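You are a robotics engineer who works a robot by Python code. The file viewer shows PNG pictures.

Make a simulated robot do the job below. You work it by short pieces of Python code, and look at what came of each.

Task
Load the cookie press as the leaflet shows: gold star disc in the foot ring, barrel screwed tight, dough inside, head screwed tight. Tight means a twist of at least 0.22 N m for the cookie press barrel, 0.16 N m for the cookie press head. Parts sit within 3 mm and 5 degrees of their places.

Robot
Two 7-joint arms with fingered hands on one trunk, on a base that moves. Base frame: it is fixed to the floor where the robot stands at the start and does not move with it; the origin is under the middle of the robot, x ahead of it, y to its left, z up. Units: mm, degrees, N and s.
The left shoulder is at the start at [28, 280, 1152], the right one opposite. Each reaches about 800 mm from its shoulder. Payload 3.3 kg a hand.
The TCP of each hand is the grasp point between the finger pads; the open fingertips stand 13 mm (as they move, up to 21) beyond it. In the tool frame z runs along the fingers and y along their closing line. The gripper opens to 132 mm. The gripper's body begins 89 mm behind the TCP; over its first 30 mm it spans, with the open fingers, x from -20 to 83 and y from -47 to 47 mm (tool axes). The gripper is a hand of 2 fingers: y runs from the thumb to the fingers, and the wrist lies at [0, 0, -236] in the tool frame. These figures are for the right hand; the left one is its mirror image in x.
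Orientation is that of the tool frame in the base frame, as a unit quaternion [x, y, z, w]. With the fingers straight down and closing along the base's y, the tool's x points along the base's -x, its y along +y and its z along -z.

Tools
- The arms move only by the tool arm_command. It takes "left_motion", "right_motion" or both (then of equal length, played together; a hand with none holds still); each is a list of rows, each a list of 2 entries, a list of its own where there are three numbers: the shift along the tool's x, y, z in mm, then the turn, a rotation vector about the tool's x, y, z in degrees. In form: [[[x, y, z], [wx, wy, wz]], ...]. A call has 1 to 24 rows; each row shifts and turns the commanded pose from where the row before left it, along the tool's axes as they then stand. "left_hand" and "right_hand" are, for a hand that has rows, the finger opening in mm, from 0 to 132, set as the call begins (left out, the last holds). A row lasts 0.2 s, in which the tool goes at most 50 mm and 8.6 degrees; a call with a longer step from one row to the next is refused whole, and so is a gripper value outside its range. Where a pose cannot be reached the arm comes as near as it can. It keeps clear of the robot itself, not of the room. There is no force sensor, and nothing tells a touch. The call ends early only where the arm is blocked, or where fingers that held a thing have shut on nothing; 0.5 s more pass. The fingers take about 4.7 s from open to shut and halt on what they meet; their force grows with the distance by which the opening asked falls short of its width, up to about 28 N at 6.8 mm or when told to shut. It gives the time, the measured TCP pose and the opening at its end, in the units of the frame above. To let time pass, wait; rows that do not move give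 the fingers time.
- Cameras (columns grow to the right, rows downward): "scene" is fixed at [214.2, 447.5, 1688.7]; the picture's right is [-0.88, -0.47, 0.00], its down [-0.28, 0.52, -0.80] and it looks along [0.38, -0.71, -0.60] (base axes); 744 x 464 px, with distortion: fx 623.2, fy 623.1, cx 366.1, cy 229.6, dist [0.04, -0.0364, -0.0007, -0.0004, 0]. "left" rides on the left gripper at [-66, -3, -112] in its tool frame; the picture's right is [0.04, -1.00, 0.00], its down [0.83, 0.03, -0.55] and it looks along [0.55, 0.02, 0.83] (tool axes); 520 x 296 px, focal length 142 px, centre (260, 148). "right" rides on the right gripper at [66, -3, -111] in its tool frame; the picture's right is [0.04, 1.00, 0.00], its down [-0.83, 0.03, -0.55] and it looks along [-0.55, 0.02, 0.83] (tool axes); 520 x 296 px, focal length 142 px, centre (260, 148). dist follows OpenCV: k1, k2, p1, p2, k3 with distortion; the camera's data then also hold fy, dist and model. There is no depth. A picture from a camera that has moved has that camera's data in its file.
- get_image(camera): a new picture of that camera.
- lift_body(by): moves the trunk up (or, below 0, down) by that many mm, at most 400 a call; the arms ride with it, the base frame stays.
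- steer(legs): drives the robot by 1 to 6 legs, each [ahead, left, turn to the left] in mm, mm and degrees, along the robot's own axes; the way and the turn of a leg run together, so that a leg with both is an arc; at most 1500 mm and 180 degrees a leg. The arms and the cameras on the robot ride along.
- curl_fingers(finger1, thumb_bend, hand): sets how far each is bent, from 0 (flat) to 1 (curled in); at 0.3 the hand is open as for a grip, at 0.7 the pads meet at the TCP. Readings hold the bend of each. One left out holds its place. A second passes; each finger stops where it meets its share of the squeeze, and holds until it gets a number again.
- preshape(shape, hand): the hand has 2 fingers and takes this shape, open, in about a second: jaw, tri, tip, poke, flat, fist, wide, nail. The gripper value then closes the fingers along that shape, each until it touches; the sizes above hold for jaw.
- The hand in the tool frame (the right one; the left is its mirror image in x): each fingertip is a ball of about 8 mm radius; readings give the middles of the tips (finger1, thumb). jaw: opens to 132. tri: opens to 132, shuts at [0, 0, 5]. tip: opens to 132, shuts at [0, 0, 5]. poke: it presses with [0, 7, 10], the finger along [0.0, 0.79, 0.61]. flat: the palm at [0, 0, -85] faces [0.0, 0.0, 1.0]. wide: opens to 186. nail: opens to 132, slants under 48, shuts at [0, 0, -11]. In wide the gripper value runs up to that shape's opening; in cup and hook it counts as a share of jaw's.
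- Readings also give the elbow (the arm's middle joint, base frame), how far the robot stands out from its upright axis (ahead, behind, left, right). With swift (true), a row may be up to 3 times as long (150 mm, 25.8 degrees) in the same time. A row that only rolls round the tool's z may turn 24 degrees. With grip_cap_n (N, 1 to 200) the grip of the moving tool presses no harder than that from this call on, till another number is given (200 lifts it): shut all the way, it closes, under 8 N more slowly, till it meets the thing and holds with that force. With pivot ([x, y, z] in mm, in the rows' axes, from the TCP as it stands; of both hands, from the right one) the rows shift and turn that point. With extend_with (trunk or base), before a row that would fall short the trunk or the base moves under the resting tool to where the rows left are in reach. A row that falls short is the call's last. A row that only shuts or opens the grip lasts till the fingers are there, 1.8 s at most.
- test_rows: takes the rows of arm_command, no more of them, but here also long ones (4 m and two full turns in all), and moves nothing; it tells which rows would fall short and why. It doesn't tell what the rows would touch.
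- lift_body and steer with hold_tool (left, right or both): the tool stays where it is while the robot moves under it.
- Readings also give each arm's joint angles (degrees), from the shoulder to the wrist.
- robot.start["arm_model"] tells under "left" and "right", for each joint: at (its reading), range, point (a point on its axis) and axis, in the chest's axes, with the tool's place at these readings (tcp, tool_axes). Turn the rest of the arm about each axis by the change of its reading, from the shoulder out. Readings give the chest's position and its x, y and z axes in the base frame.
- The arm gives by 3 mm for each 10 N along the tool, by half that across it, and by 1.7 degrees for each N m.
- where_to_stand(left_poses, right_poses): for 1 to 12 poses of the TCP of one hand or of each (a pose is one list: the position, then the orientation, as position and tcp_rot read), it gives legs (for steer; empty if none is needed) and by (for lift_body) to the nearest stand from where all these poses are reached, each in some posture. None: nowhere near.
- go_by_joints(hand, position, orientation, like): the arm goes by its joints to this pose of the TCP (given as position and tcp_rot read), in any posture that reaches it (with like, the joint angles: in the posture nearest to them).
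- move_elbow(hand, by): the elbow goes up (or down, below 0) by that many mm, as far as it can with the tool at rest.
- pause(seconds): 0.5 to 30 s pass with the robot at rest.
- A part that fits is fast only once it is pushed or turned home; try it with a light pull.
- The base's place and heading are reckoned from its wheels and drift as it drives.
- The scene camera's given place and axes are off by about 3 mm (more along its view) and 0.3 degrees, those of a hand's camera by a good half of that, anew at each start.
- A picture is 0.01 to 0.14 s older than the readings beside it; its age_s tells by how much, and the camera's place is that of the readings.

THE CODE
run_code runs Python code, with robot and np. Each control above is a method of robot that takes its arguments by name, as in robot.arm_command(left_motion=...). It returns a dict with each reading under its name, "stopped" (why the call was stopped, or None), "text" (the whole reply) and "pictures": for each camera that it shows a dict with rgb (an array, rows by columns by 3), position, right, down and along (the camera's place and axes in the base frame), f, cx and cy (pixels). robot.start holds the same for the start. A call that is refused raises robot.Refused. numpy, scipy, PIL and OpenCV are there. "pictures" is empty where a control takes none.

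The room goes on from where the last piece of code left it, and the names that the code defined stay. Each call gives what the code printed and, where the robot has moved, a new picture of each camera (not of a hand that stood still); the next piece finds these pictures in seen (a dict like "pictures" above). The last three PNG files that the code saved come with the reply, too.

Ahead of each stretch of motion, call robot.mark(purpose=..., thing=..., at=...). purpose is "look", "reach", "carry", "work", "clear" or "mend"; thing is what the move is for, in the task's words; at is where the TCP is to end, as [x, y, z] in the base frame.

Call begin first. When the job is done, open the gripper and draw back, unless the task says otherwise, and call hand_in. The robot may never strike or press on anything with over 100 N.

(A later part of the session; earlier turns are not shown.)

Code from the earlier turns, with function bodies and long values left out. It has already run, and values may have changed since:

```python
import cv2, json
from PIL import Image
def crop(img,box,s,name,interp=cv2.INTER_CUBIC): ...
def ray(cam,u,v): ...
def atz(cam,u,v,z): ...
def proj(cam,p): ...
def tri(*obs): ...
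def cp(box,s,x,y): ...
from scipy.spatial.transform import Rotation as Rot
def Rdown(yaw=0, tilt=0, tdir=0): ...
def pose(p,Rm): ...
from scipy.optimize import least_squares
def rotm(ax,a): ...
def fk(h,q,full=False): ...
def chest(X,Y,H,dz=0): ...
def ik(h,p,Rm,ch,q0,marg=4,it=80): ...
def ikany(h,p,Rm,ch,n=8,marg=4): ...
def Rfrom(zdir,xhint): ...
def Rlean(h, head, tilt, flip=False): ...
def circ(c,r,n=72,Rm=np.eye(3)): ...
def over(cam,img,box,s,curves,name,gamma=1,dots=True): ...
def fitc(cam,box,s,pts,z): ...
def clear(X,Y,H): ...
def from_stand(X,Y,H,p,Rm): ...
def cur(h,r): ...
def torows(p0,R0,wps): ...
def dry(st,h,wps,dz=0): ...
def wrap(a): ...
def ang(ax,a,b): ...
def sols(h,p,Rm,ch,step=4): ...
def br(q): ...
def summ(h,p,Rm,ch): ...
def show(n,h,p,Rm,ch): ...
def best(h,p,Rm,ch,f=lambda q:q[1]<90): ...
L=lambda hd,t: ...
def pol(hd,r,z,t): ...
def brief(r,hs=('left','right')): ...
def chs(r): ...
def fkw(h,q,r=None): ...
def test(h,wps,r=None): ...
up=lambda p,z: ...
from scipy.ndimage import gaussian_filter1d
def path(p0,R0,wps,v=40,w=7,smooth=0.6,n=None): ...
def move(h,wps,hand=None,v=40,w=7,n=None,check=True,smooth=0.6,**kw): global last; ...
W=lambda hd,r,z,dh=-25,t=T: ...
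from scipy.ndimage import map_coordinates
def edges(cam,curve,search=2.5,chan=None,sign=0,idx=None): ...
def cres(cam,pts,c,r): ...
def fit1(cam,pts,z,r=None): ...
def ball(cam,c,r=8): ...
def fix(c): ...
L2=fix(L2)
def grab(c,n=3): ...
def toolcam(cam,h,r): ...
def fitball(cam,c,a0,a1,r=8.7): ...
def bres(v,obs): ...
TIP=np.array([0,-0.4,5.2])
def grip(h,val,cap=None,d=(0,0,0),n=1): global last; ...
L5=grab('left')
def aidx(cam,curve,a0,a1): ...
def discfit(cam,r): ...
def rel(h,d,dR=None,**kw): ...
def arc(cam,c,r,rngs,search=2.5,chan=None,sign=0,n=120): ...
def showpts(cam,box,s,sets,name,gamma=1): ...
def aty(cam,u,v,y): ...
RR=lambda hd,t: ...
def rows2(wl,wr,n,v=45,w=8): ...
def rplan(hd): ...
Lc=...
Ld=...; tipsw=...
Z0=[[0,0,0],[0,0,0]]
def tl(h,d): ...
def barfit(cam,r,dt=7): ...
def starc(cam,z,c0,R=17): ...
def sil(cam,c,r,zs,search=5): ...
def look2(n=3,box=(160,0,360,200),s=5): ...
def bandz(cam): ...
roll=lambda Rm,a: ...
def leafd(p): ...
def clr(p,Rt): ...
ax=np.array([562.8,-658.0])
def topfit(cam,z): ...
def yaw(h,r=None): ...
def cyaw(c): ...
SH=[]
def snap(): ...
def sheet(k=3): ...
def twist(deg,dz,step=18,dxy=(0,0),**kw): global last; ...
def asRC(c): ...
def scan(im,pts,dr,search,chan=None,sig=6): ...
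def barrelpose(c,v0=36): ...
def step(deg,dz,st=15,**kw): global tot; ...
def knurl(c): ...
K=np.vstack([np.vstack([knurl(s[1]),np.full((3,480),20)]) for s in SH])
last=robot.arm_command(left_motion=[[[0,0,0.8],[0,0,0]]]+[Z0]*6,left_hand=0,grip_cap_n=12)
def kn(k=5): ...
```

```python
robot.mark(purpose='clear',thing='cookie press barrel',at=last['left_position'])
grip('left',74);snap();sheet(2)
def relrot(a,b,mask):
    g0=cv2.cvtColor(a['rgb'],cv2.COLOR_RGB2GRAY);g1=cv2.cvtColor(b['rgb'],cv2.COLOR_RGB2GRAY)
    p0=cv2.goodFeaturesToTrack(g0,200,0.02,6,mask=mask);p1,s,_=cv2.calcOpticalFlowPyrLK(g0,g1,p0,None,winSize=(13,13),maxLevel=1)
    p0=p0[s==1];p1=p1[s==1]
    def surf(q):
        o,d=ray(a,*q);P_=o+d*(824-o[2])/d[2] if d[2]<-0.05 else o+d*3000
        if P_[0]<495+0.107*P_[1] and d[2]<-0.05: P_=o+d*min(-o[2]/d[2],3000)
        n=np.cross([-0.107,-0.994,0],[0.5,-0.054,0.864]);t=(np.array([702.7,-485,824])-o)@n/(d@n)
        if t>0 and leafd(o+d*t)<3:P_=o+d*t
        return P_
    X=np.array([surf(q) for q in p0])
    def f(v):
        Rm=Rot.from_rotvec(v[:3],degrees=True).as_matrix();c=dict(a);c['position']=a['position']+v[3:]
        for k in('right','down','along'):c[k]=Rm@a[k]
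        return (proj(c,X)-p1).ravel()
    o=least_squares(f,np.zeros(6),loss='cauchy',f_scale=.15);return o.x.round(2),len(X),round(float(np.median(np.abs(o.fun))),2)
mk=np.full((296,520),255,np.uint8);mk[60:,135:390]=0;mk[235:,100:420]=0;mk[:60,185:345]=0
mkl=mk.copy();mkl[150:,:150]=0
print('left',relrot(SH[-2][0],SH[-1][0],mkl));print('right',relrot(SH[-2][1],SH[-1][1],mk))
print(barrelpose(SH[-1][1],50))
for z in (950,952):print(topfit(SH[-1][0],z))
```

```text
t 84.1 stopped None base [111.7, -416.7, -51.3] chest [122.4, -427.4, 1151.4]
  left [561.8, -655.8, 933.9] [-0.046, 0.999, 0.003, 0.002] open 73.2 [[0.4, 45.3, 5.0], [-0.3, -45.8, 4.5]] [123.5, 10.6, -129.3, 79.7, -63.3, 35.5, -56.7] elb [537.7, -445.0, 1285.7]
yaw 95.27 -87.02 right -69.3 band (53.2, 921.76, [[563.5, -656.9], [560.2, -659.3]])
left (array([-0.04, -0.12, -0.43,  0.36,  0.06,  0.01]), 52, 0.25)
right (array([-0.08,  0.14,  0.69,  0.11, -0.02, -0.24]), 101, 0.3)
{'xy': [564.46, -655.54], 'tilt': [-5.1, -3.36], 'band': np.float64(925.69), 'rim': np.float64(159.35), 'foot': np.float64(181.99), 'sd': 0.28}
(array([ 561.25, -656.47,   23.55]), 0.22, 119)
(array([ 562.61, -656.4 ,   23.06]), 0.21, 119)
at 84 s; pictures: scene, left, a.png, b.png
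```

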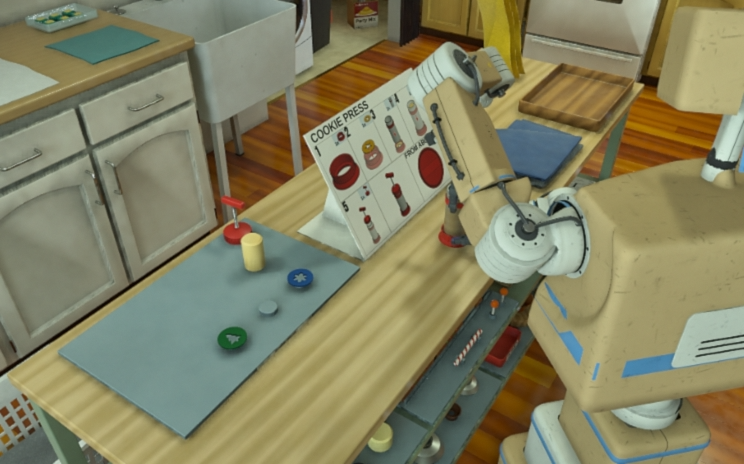

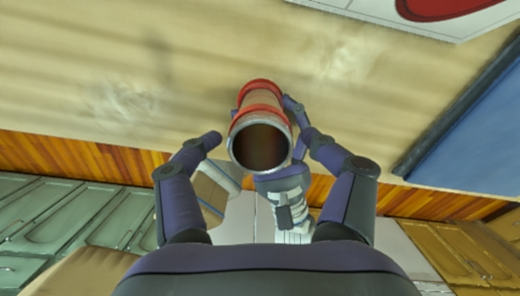

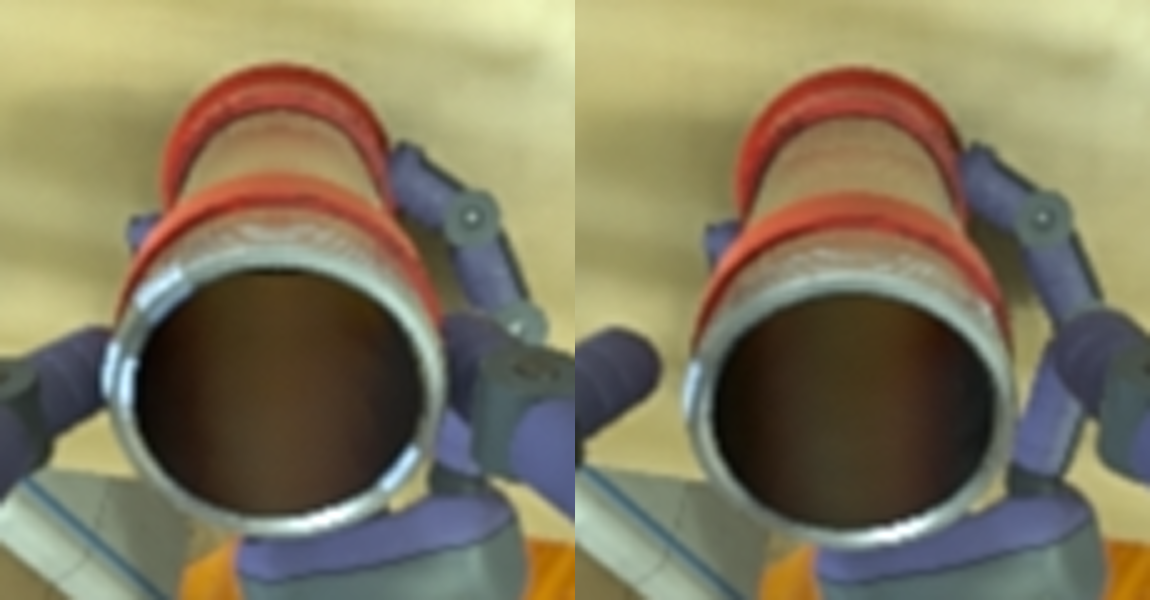

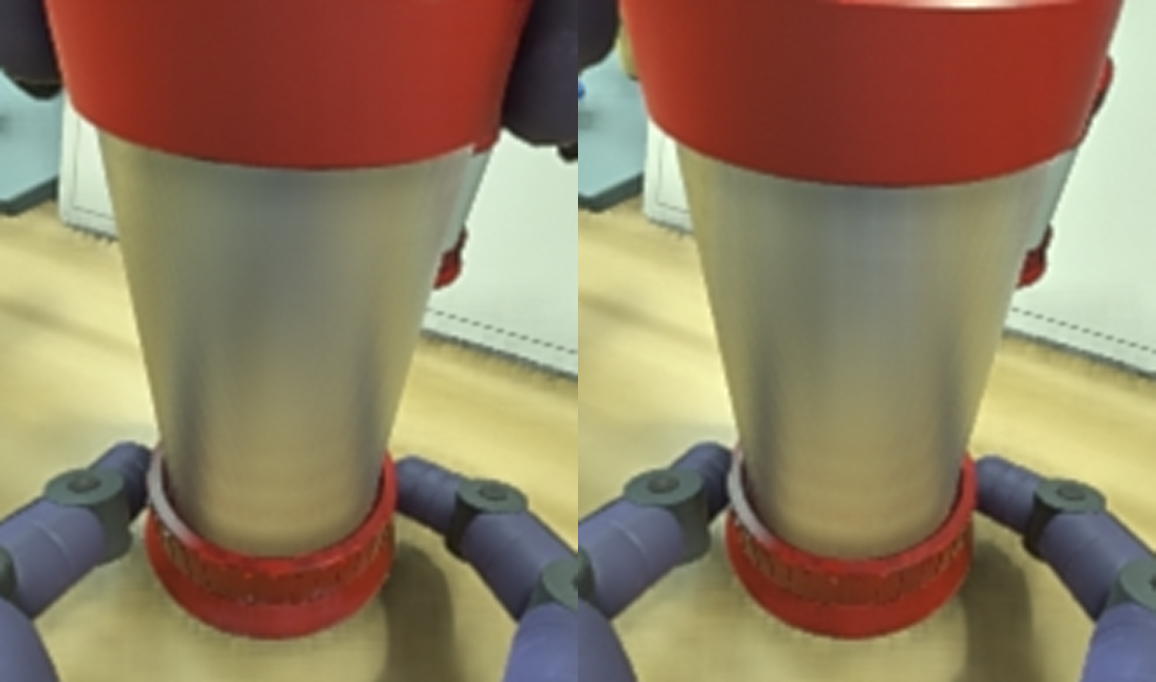

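```python
dough=np.array([909,-360,827.]);head=np.array([1003,-425,827.])
YBc=np.array([1,0,-1.])
for nm,cam in (('L2',L2),('L5',L5),('Lc',Lc)): print(nm,proj(cam,dough).round(),proj(cam,up(dough,897)).round())
over(L2,L2['rgb'],(255,0,335,80),10,[circ(dough,21.7),circ(up(dough,897),21.7)],'a.png')
hb=np.array([[x,y,z] for x in np.linspace(-28,28,15) for y in (-7,7) for z in (86,100)])
over(Lc,Lc['rgb'],(390,0,520,135),8,[circ(dough,21.7),circ(up(dough,897),21.7),circ(head,31),circ(up(head,845),31),head+hb],'b.png')
over(Ld,Ld['rgb'],(430,0,520,125),8,[circ(dough,21.7),circ(up(dough,897),21.7),circ(head,31),circ(up(head,845),31)],'c.png')
p,Rt=cur('left',last)
for t in (38,45):
  for dh in (0,-12,-25):
    W2=lambda hd,r,z:(pol(hd,r,z,t)[0],L(hd+dh,t))
    print(t,dh,test('left',[(up(p,1000),Rt),W2(-35,430,1010),W2(-10,490,980),(up(dough,945),L(-10+dh,t)),(up(dough,893),L(-10+dh,t)),(up(dough,945),L(-10+dh,t)),W2(-10,470,1000),W2(-30,420,1040),(up(ax,1045),L(-61+dh,t)),(up(ax,965),L(-61+dh,t)),(up(ax,1045),L(-61+dh,0))])[:150])
```

```text
L2 [[283.  53.]] [[292.   4.]]
L5 [[290.  41.]] [[305. -24.]]
Lc [[410. 108.]] [[455.  93.]]
38 0 left hand would fall short: row 7, 8 (row 7: joint 3, 5 at its end (1 is at the shoulder); short by 18.0 mm and 0.0 degrees; another posture of the ar
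38 -12 left hand would fall short: row 7, 11 (row 7: joint 5 at its end (1 is at the shoulder); short by 26.0 mm and 0.0 degrees; another posture of the arm 
38 -25 left hand would fall short: row 11 (row 11: joint 1, 2, 5 at its end (1 is at the shoulder); short by 40.0 mm and 19.0 degrees; another posture of the
45 0 left hand would fall short: row 7, 8 (row 7: joint 3, 5 at its end (1 is at the shoulder); short by 23.0 mm and 0.0 degrees; another posture of the ar
45 -12 left hand would fall short: row 11 (row 11: joint 1, 2, 5 at its end (1 is at the shoulder); short by 39.0 mm and 22.0 degrees; another posture of the
45 -25 every row is in reach
at 84 s; pictures: scene, a.png, b.png, c.png
```

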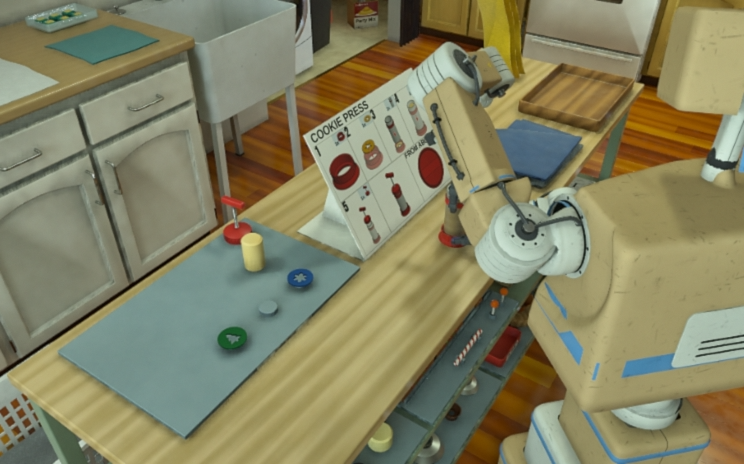

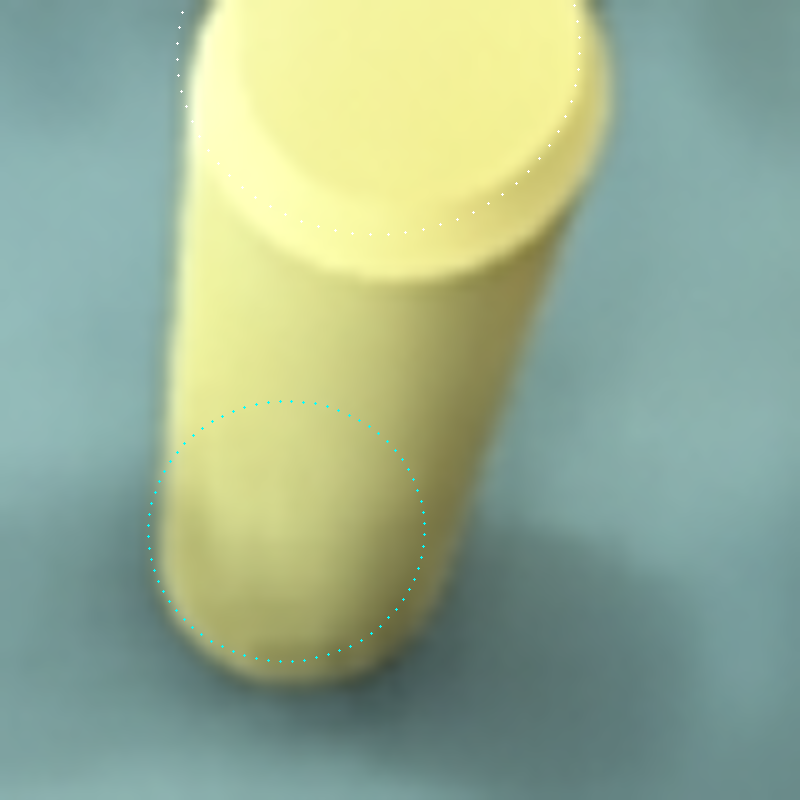

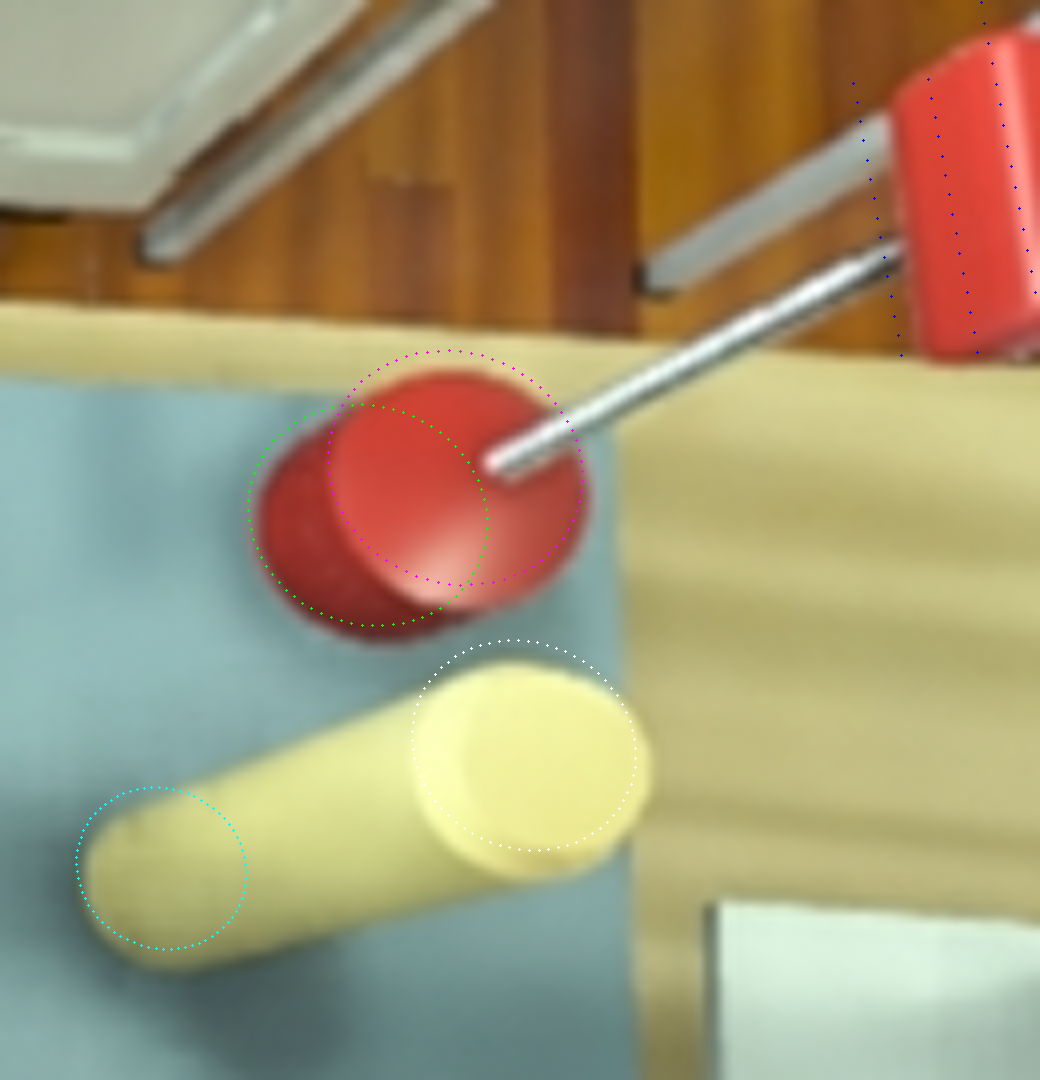

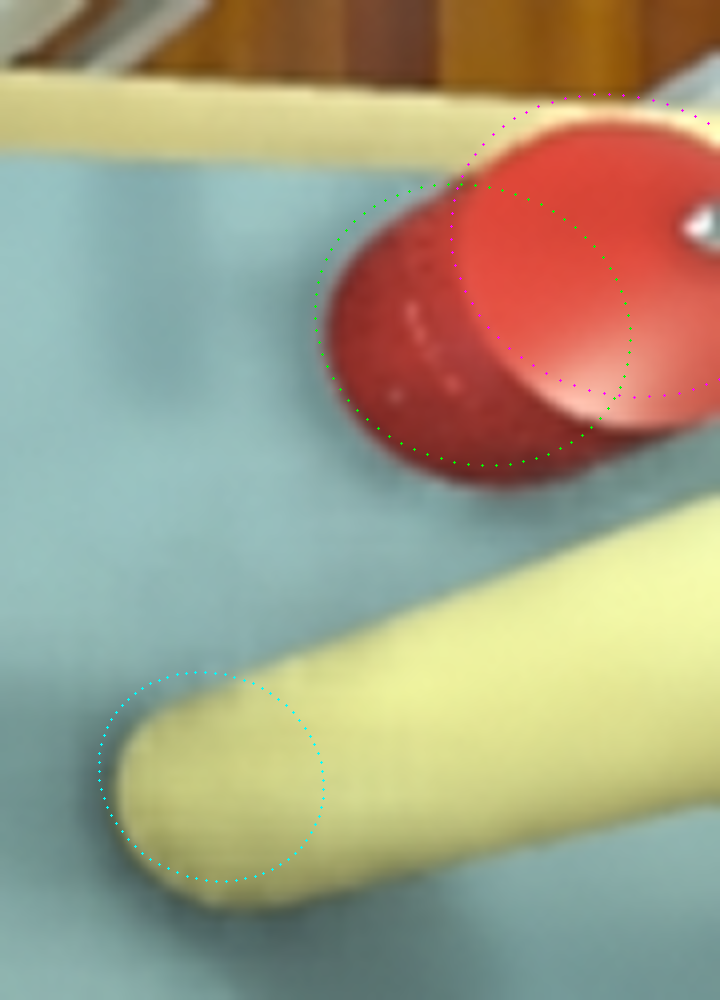

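```python
dough=np.array([904,-361.5,827.]);head=np.array([997,-427,827.]);ax=np.array([561.8,-656.3])
T=45;W=lambda hd,r,z,dh=-25,t=45:(pol(hd,r,z,t)[0],L(hd+dh,t))
Rd_=L(-35,45);p,Rt=cur('left',last)
w=[(up(p,1000),Rt,25),W(-35,420,1010),W(-10,490,980),(up(dough,938)-Rd_@TIP,Rd_)]
print([clr(*x) for x in path(p,Rt,w)])
robot.mark(purpose='reach',thing='dough',at=[901,-360,892])
move('left',w,hand=74)
Lm=grab('left')
_=over(Lm,Lm['rgb'],(200,20,380,200),6,[circ(dough,22.3),circ(up(dough,896.5),22.3),circ(head,31),circ(up(head,845),31),head+hb],'a.png')
e=arc(Lm,up(dough,896.5),22.3,[(-10,190)],4,YBc,-1);print(fit1(Lm,e,896.5))
```

```text
[(141, 3), (153, 5), (162, 19), (165, 27), (162, 30), (149, 32), (137, 34), (125, 37), (113, 44), (101, 54), (90, 66), (79, 80), (69, 96), (58, 112), (46, 134), (45, 163), (63, 195), (51, 229), (59, 264), (79, 298), (88, 323), (97, 340), (104, 349)]
23 rows
t 89.2 stopped None base [111.7, -416.7, -51.3] chest [123.2, -424.8, 1152.1]
  left [902.1, -358.9, 940.2] [0.278, 0.882, -0.118, 0.361] open 73.2 [[0.4, 45.3, 5.0], [-0.3, -45.8, 4.5]] [126.7, 94.2, -118.4, 92.7, -51.9, -11.9, -170.3] elb [586.3, -88.1, 1144.0]
(array([ 902.66, -357.73,   22.33]), 0.1, 67)
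at 89 s; pictures: scene, left, a.png
```

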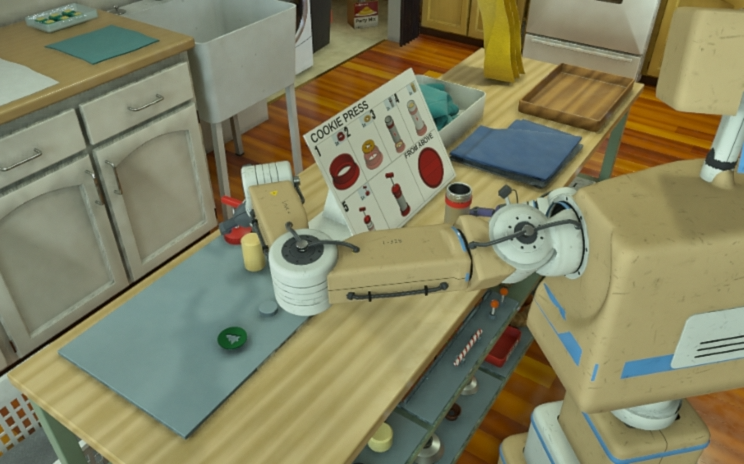

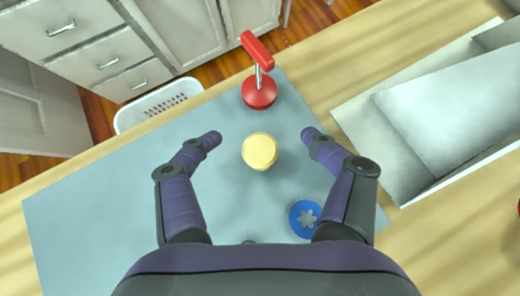

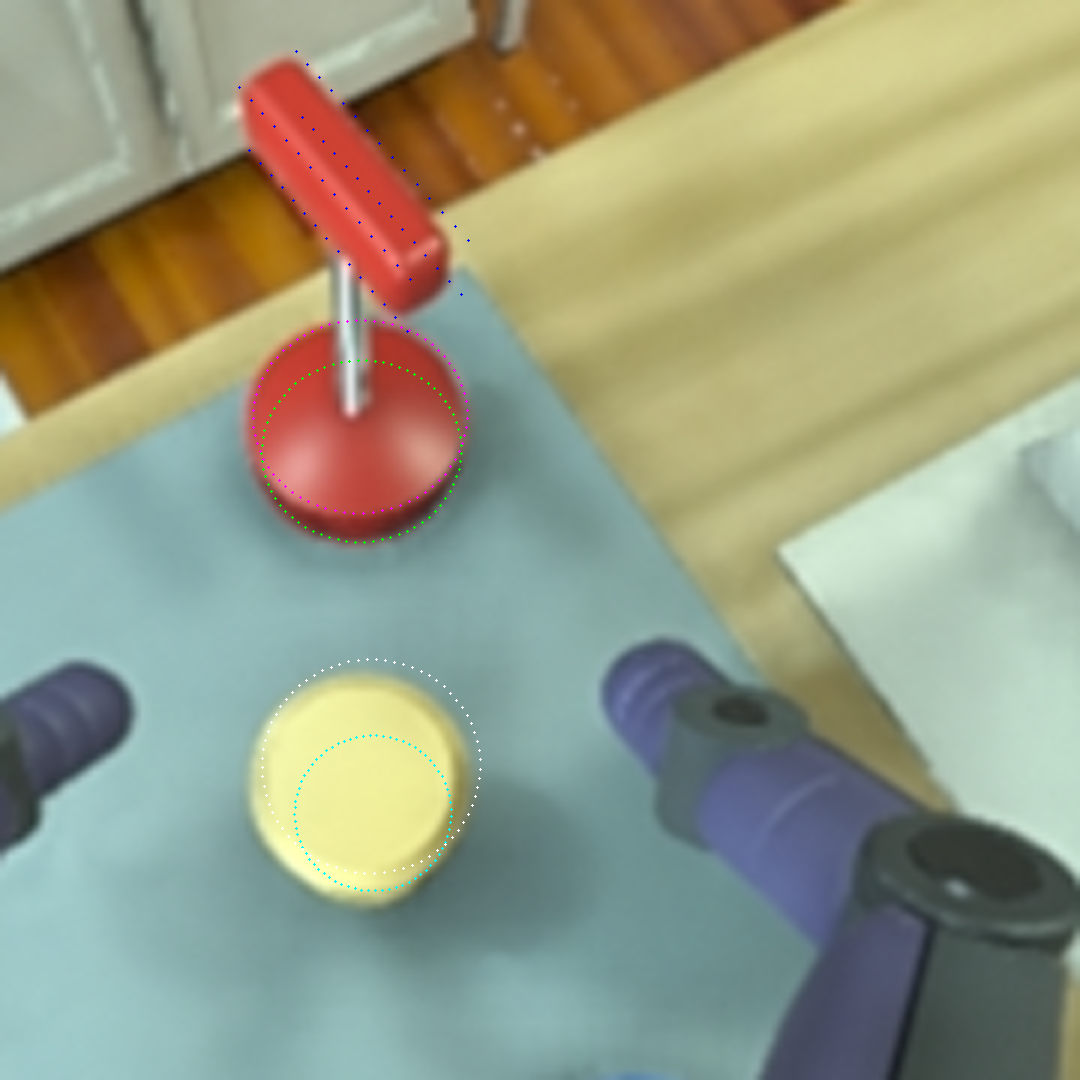

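```python
dough[:2]=np.array([902.7,-357.7])+Rd_[:2,1]*0.7
Rd_=L(-27,45);pd=up(dough,887.5)-Rd_@TIP
print(test('left',[(pd,Rd_),(pd+[0,0,50],Rd_),W(-10,470,1000),W(-30,410,1040),(up(ax,1045),L(-86,45)),(up(ax,965),L(-86,45))]))
move('left',[(pd,Rd_)],hand=66,v=15)
Ln=grab('left');e=arc(Ln,up(dough,896.5),22.3,[(-10,190)],4,YBc,-1);print(fit1(Ln,e,896.5),np.mean(tipsw('left'),0),toolcam(Ln,'left',last)['position'])
_=over(Ln,Ln['rgb'],(180,70,350,200),6,[circ(up(dough,887.5),22.3),np.linspace(*tipsw('left'),31)],'a.png')
```

```text
every row is in reach
5 rows
t 90.6 stopped None base [111.7, -416.7, -51.3] chest [123.1, -424.8, 1152.1]
  left [898.8, -355.5, 892.1] [0.215, 0.897, -0.09, 0.375] open 65.6 [[1.4, 40.8, 4.9], [1.0, -42.3, 5.9]] [119.0, 92.9, -124.8, 96.9, -39.8, -21.7, -160.8] elb [585.7, -94.2, 1141.7]
(array([ 903.  , -357.65,   22.54]), 0.07, 68) [ 901.13396098 -357.52985892  887.45297956] [ -66.64293043   -2.07757961 -109.85687728]
at 91 s; pictures: scene, left, a.png
```

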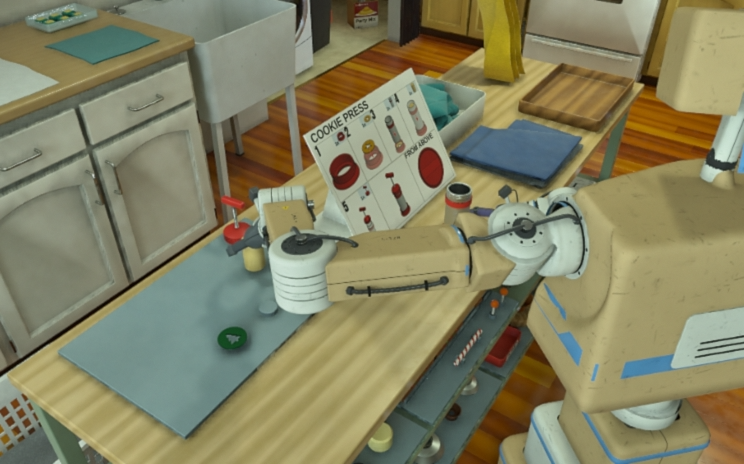

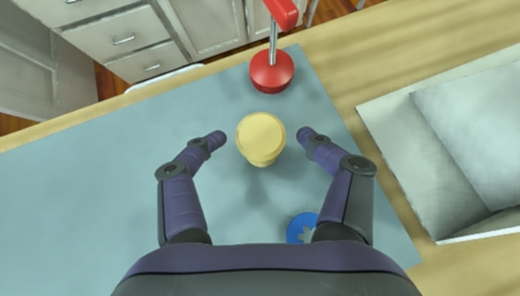

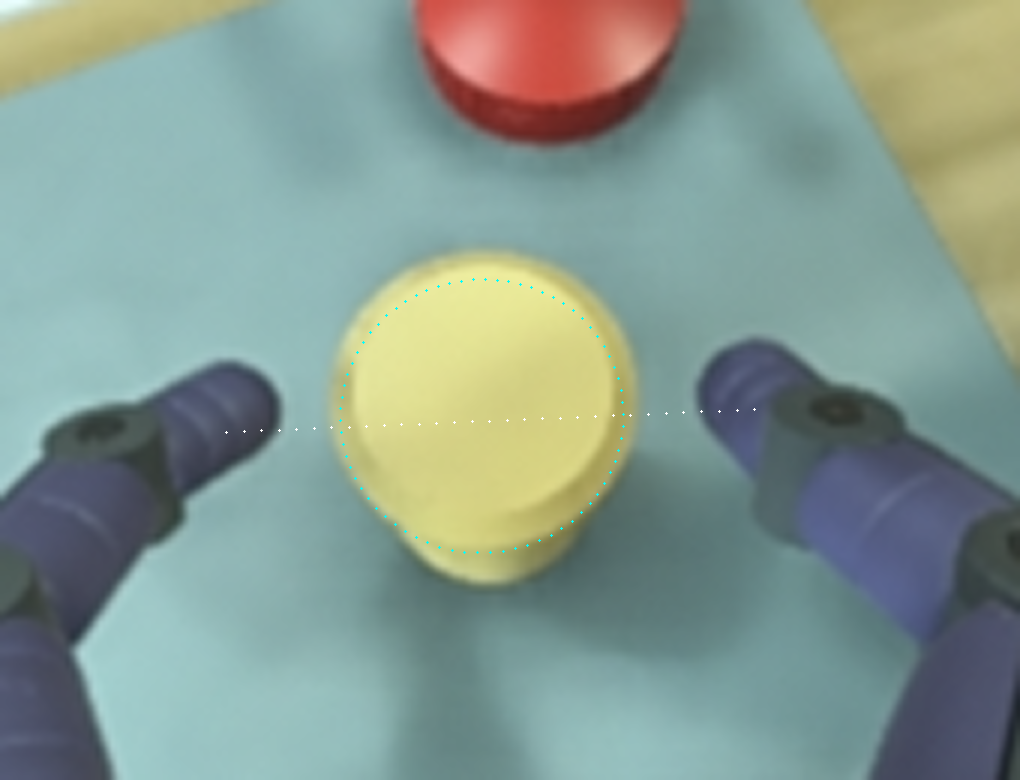

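```python
f=np.array([np.cos(np.radians(-27)),np.sin(np.radians(-27)),0])
last=robot.arm_command(left_motion=[tl('left',-1.2*f+0.8*Rd_[:,1])]+[Z0]*8,left_hand=0,grip_cap_n=8);brief(last)
Lo=grab('left');e=arc(Lo,up(dough,896.5),22.3,[(20,160)],4,YBc,-1);print(fit1(Lo,e,896.5));DH=Lo['position'][2]-896.5
eb=arc(Lo,up(dough,830),21.5,[(235,305)],4,YBc,-1);print(fit1(Lo,eb,830))
crop(Lo['rgb'],(200,90,320,190),8,'b.png')
if last['left_opening']<44:
    robot.mark(purpose='carry',thing='dough',at=[562,-652,965])
    rel('left',(0,0,45),v=15)
    Lp=grab('left');z=Lp['position'][2]-DH;print(fit1(Lp,arc(Lp,up(dough,z),22.3,[(20,160)],4,YBc,-1),z),fit1(Lp,arc(Lp,up(dough,z-66.5),21.5,[(235,305)],4,YBc,-1),z-66.5))
    crop(Lp['rgb'],(200,90,320,190),8,'a.png')
```

```text
t 92.5 stopped None base [111.7, -416.7, -51.3] chest [123.1, -424.8, 1152.1]
  left [898.8, -354.8, 891.5] [0.215, 0.897, -0.09, 0.375] open 38.4 [[-0.4, 28.7, 5.4], [0.2, -27.1, 5.2]] [119.0, 93.3, -124.7, 97.1, -39.8, -21.7, -161.1] elb [585.6, -90.0, 1141.7]
  right [559.1, -659.3, 842.5] [0.805, 0.142, 0.567, -0.101] open 58.2 [[-0.6, 34.9, 5.0], [0.0, -40.0, 4.8]] [41.0, -9.3, -44.1, 60.0, -35.1, -12.7, 110.5] elb [87.2, -724.1, 940.4]
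(array([ 903.78, -357.91,   22.63]), 0.06, 47)
(array([ 902.35, -357.14,   21.64]), 0.09, 22)
4 rows
t 93.7 stopped None base [111.7, -416.7, -51.3] chest [123.2, -424.8, 1152.1]
  left [898.3, -353.9, 936.4] [0.215, 0.897, -0.091, 0.375] open 38.4 [[0.9, 26.7, 5.4], [0.2, -27.1, 5.2]] [122.9, 93.8, -116.5, 97.8, -52.3, -21.1, -159.9] elb [586.2, -87.9, 1144.5]
(array([ 903.75, -357.25,   22.46]), 0.07, 47) (array([ 903.8 , -357.3 ,   22.87]), 0.12, 22)
at 94 s; pictures: scene, left, b.png, a.png
```

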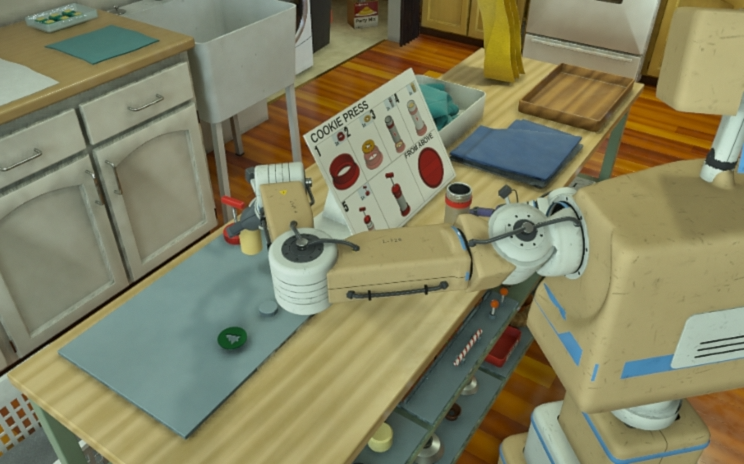

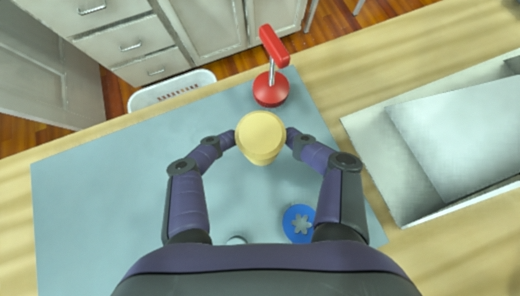

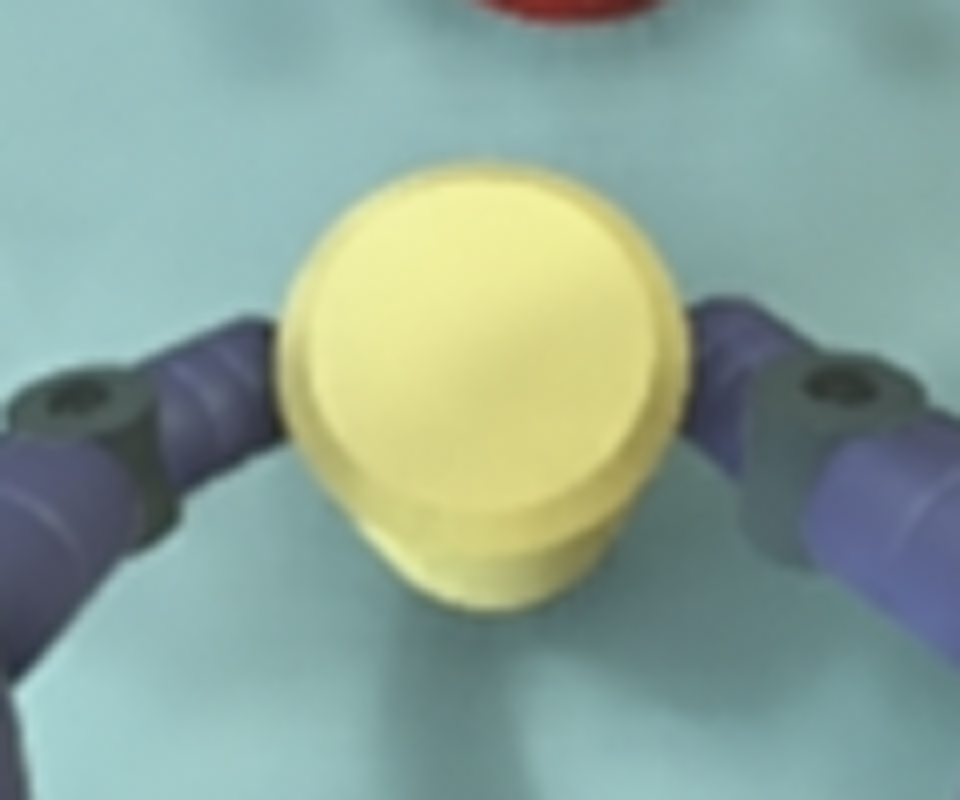

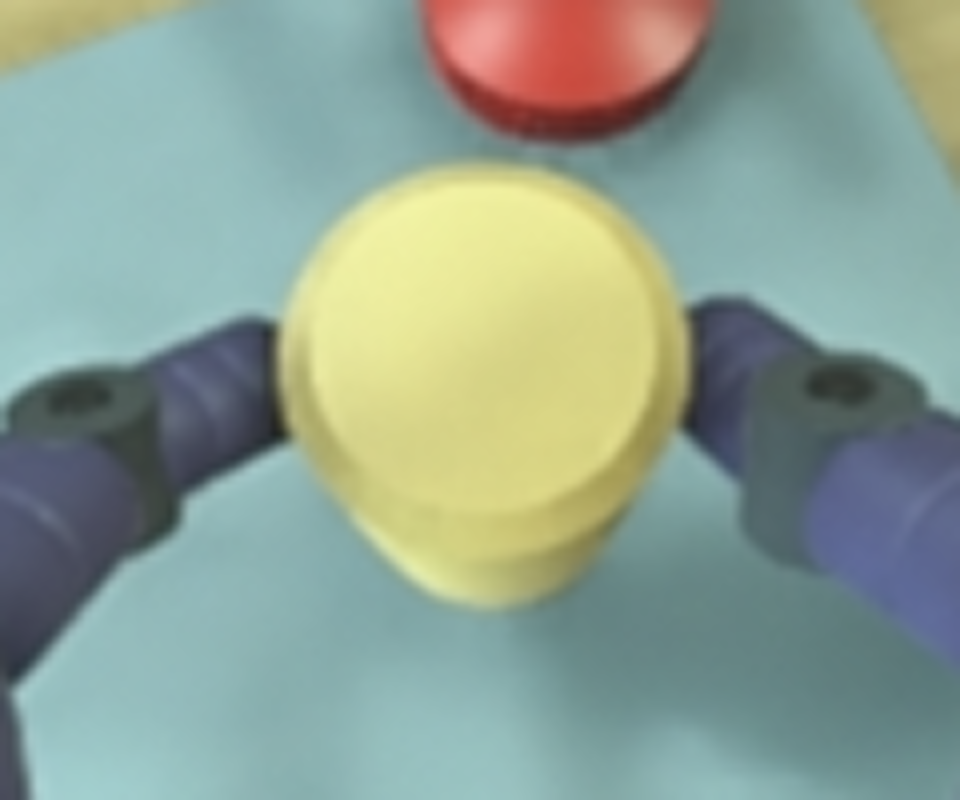

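```python
Rr3=L(-86,45);p,Rt=cur('left',last)
w=[W(-10,470,1000),W(-30,410,1035),W(-48,425,1040),(up(ax,1038)-Rr3@TIP,Rr3),(up(ax,1021)-Rr3@TIP,Rr3,15)]
print([clr(*x) for x in path(p,Rt,w)])
move('left',w,v=38,w=6)
Lq=grab('left',4)
def doughfit(cam):
    z=cam['position'][2]-DH;c=np.mean(tipsw('left'),0)
    a=fit1(cam,arc(cam,up(c,z),22.5,[(15,165)],3),z,22.5);return a,z
df=doughfit(Lq);print(df)
_=over(Lq,Lq['rgb'],(210,100,310,190),11,[circ(up(df[0][0],df[1]),22.5),circ(up(df[0][0],df[1]-66.5),22.5),circ(up(ax,950.5),26.3),circ(up(ax,950.5),23.7)],'a.png')
crop(Lq['rgb'],(210,100,310,190),11,'b.png')
```

```text
[(99, 339), (90, 324), (91, 307), (81, 279), (74, 246), (84, 213), (72, 182), (69, 150), (80, 118), (95, 92), (111, 74), (131, 68), (149, 67), (153, 61), (151, 54)]
16 rows
t 97.3 stopped None base [111.7, -416.7, -51.3] chest [123.0, -426.3, 1150.9]
  left [563.2, -654.8, 1021.9] [0.631, 0.678, -0.259, 0.276] open 38.4 [[0.9, 26.7, 5.4], [0.2, -27.1, 5.2]] [113.1, 55.4, -91.3, 125.7, -60.4, -8.4, -142.2] elb [632.2, -262.1, 1219.9]
((array([ 563.72, -656.95,   25.  ]), 0.78, 50), np.float64(1027.7))
at 97 s; pictures: scene, left, a.png, b.png
```

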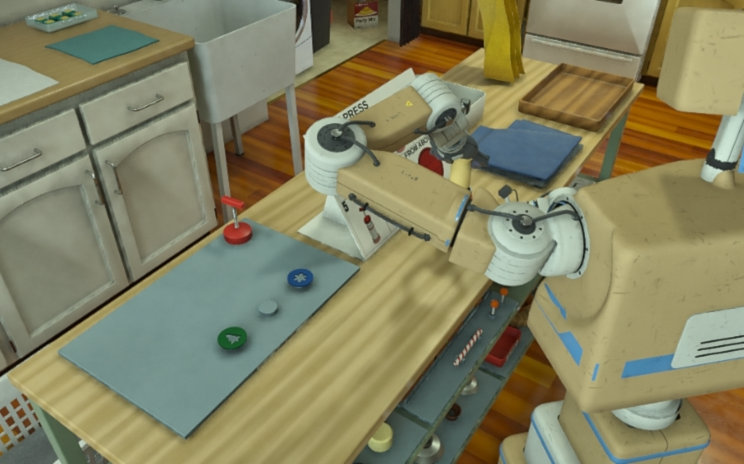

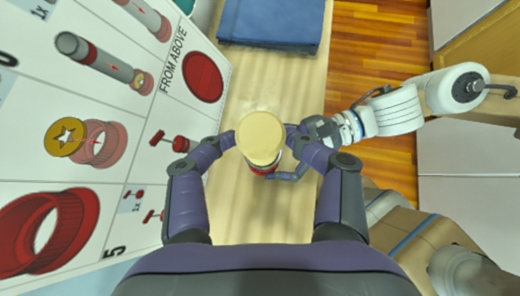

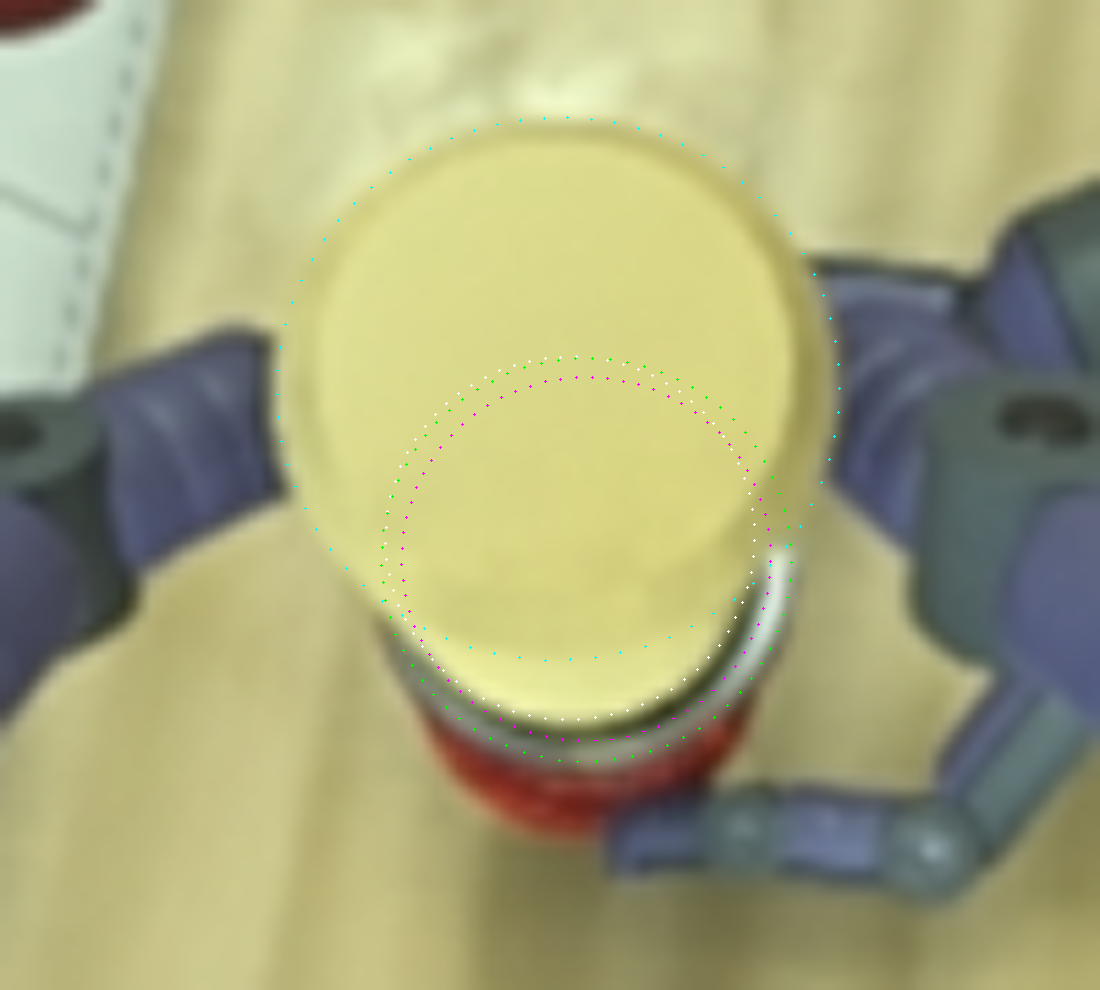

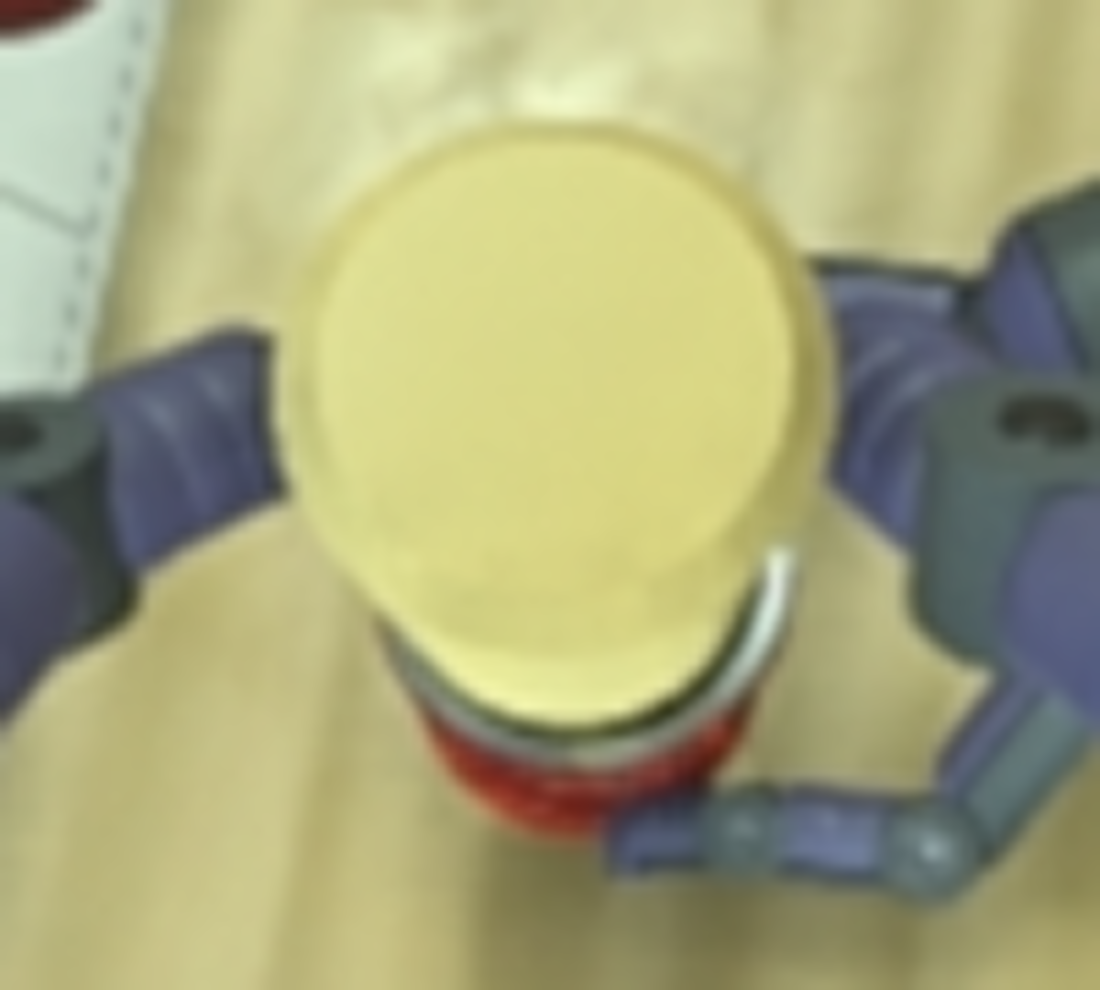

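```python
p,Rt=cur('left',last)
move('left',[(p+[-1.4,0.6,-4],Rt),(p+[-1.4,0.6,-22],Rt)],v=5,smooth=0)
Lr=grab('left',4);print(doughfit(Lr),bandz(grab('right')))
crop(Lr['rgb'],(210,100,310,190),11,'b.png')
```

```text
6 rows
t 98.7 stopped None base [111.7, -416.7, -51.3] chest [123.0, -426.3, 1150.9]
  left [561.1, -653.7, 999.8] [0.631, 0.678, -0.259, 0.276] open 38.4 [[0.9, 26.7, 5.4], [0.2, -27.1, 5.2]] [109.7, 55.8, -92.4, 126.7, -58.2, -12.1, -143.6] elb [636.6, -265.6, 1204.8]
((array([ 560.68, -658.32,   25.  ]), 1.25, 47), np.float64(1006.9000000000001)) (53.3, 921.68, [[563.9, -657.7], [561.2, -659.3]])
at 99 s; pictures: scene, left, b.png
```

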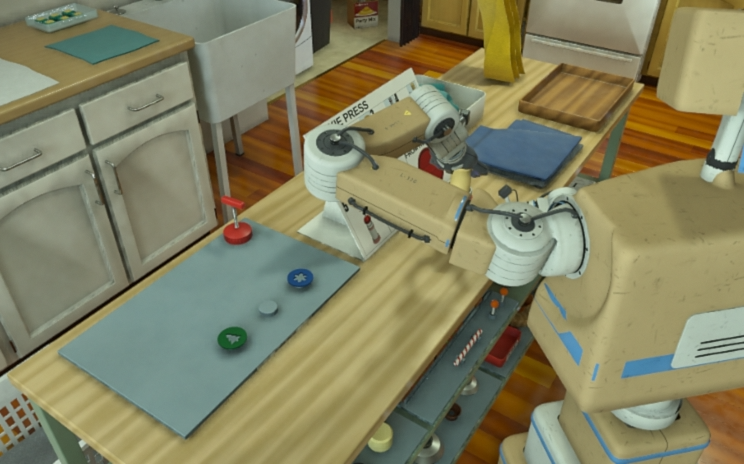

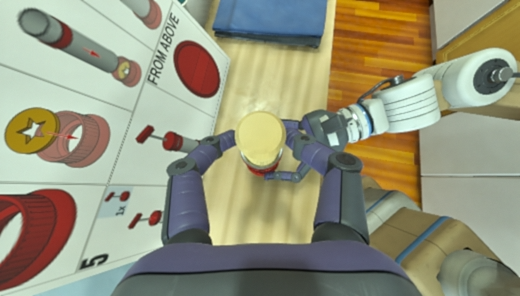

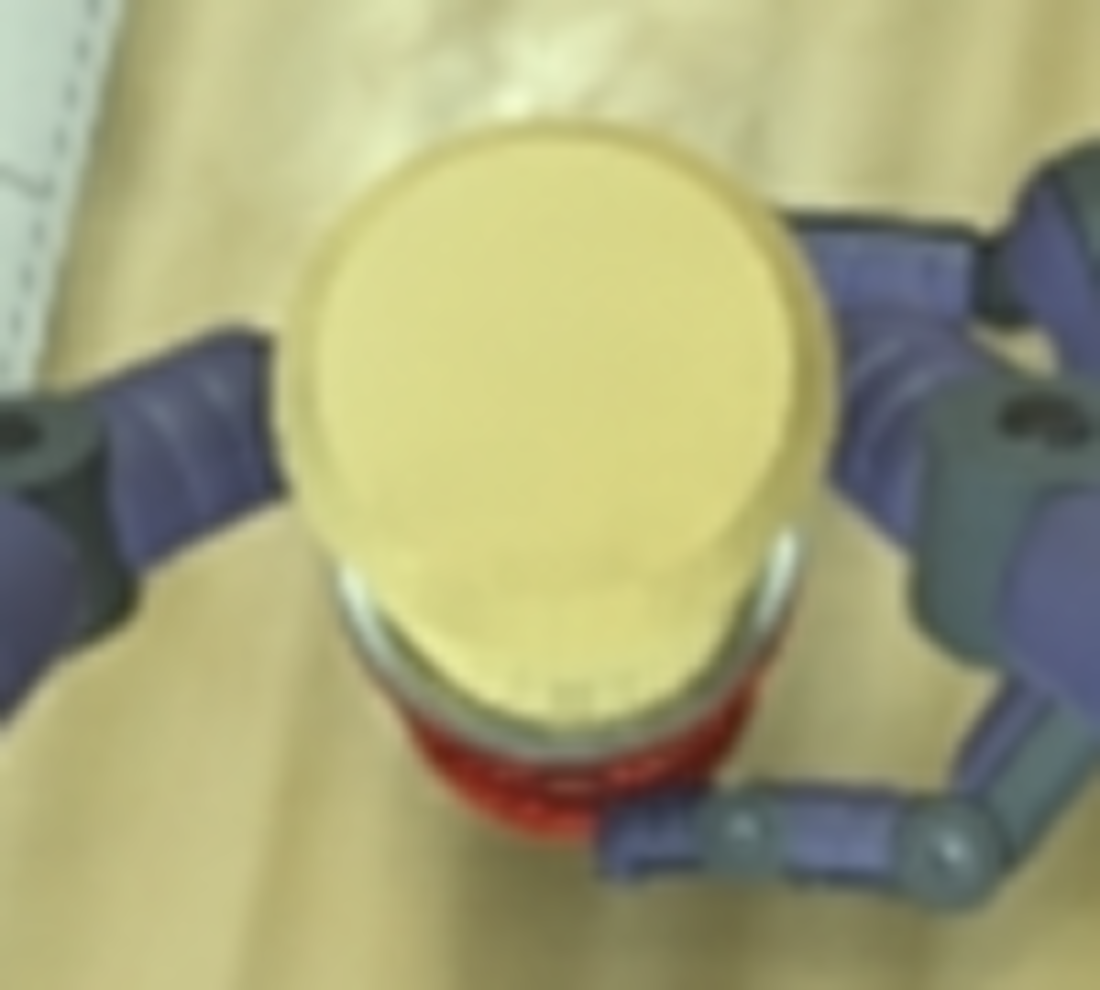

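```python
rel('left',(0,0,-33.5),v=9)
crop(grab('left')['rgb'],(210,100,310,190),8,'a.png')
robot.mark(purpose='clear',thing='dough',at=last['left_position'])
grip('left',60)
Ls=grab('left',5);Rs_=grab('right');print(bandz(Rs_));rs=last
im=cv2.resize(np.ascontiguousarray(Ls['rgb'][100:190,210:310]),None,fx=11,fy=11,interpolation=cv2.INTER_CUBIC);Image.fromarray(im).save('b.png');print(Ls['position'])
```

```text
5 rows
t 100.0 stopped None base [111.7, -416.7, -51.3] chest [122.4, -427.1, 1153.3]
  left [562.1, -654.6, 967.3] [0.631, 0.678, -0.259, 0.276] open 38.4 [[0.9, 26.7, 5.4], [0.2, -27.1, 5.2]] [104.6, 56.6, -95.2, 127.0, -53.2, -17.3, -147.7] elb [641.5, -261.8, 1187.4]
t 101.0 stopped None base [111.7, -416.7, -51.3] chest [122.3, -427.2, 1153.2]
  left [561.6, -655.0, 967.2] [0.631, 0.678, -0.259, 0.276] open 59.4 [[-0.9, 37.7, 6.4], [0.0, -39.6, 5.2]] [104.5, 56.5, -95.1, 127.0, -53.2, -17.4, -147.6] elb [641.5, -261.8, 1187.4]
(53.2, 921.5, [[563.8, -657.9], [561.8, -659.3]])
[ 557.3 -623.1 1093.8]
at 101 s; pictures: scene, left, a.png, b.png
```

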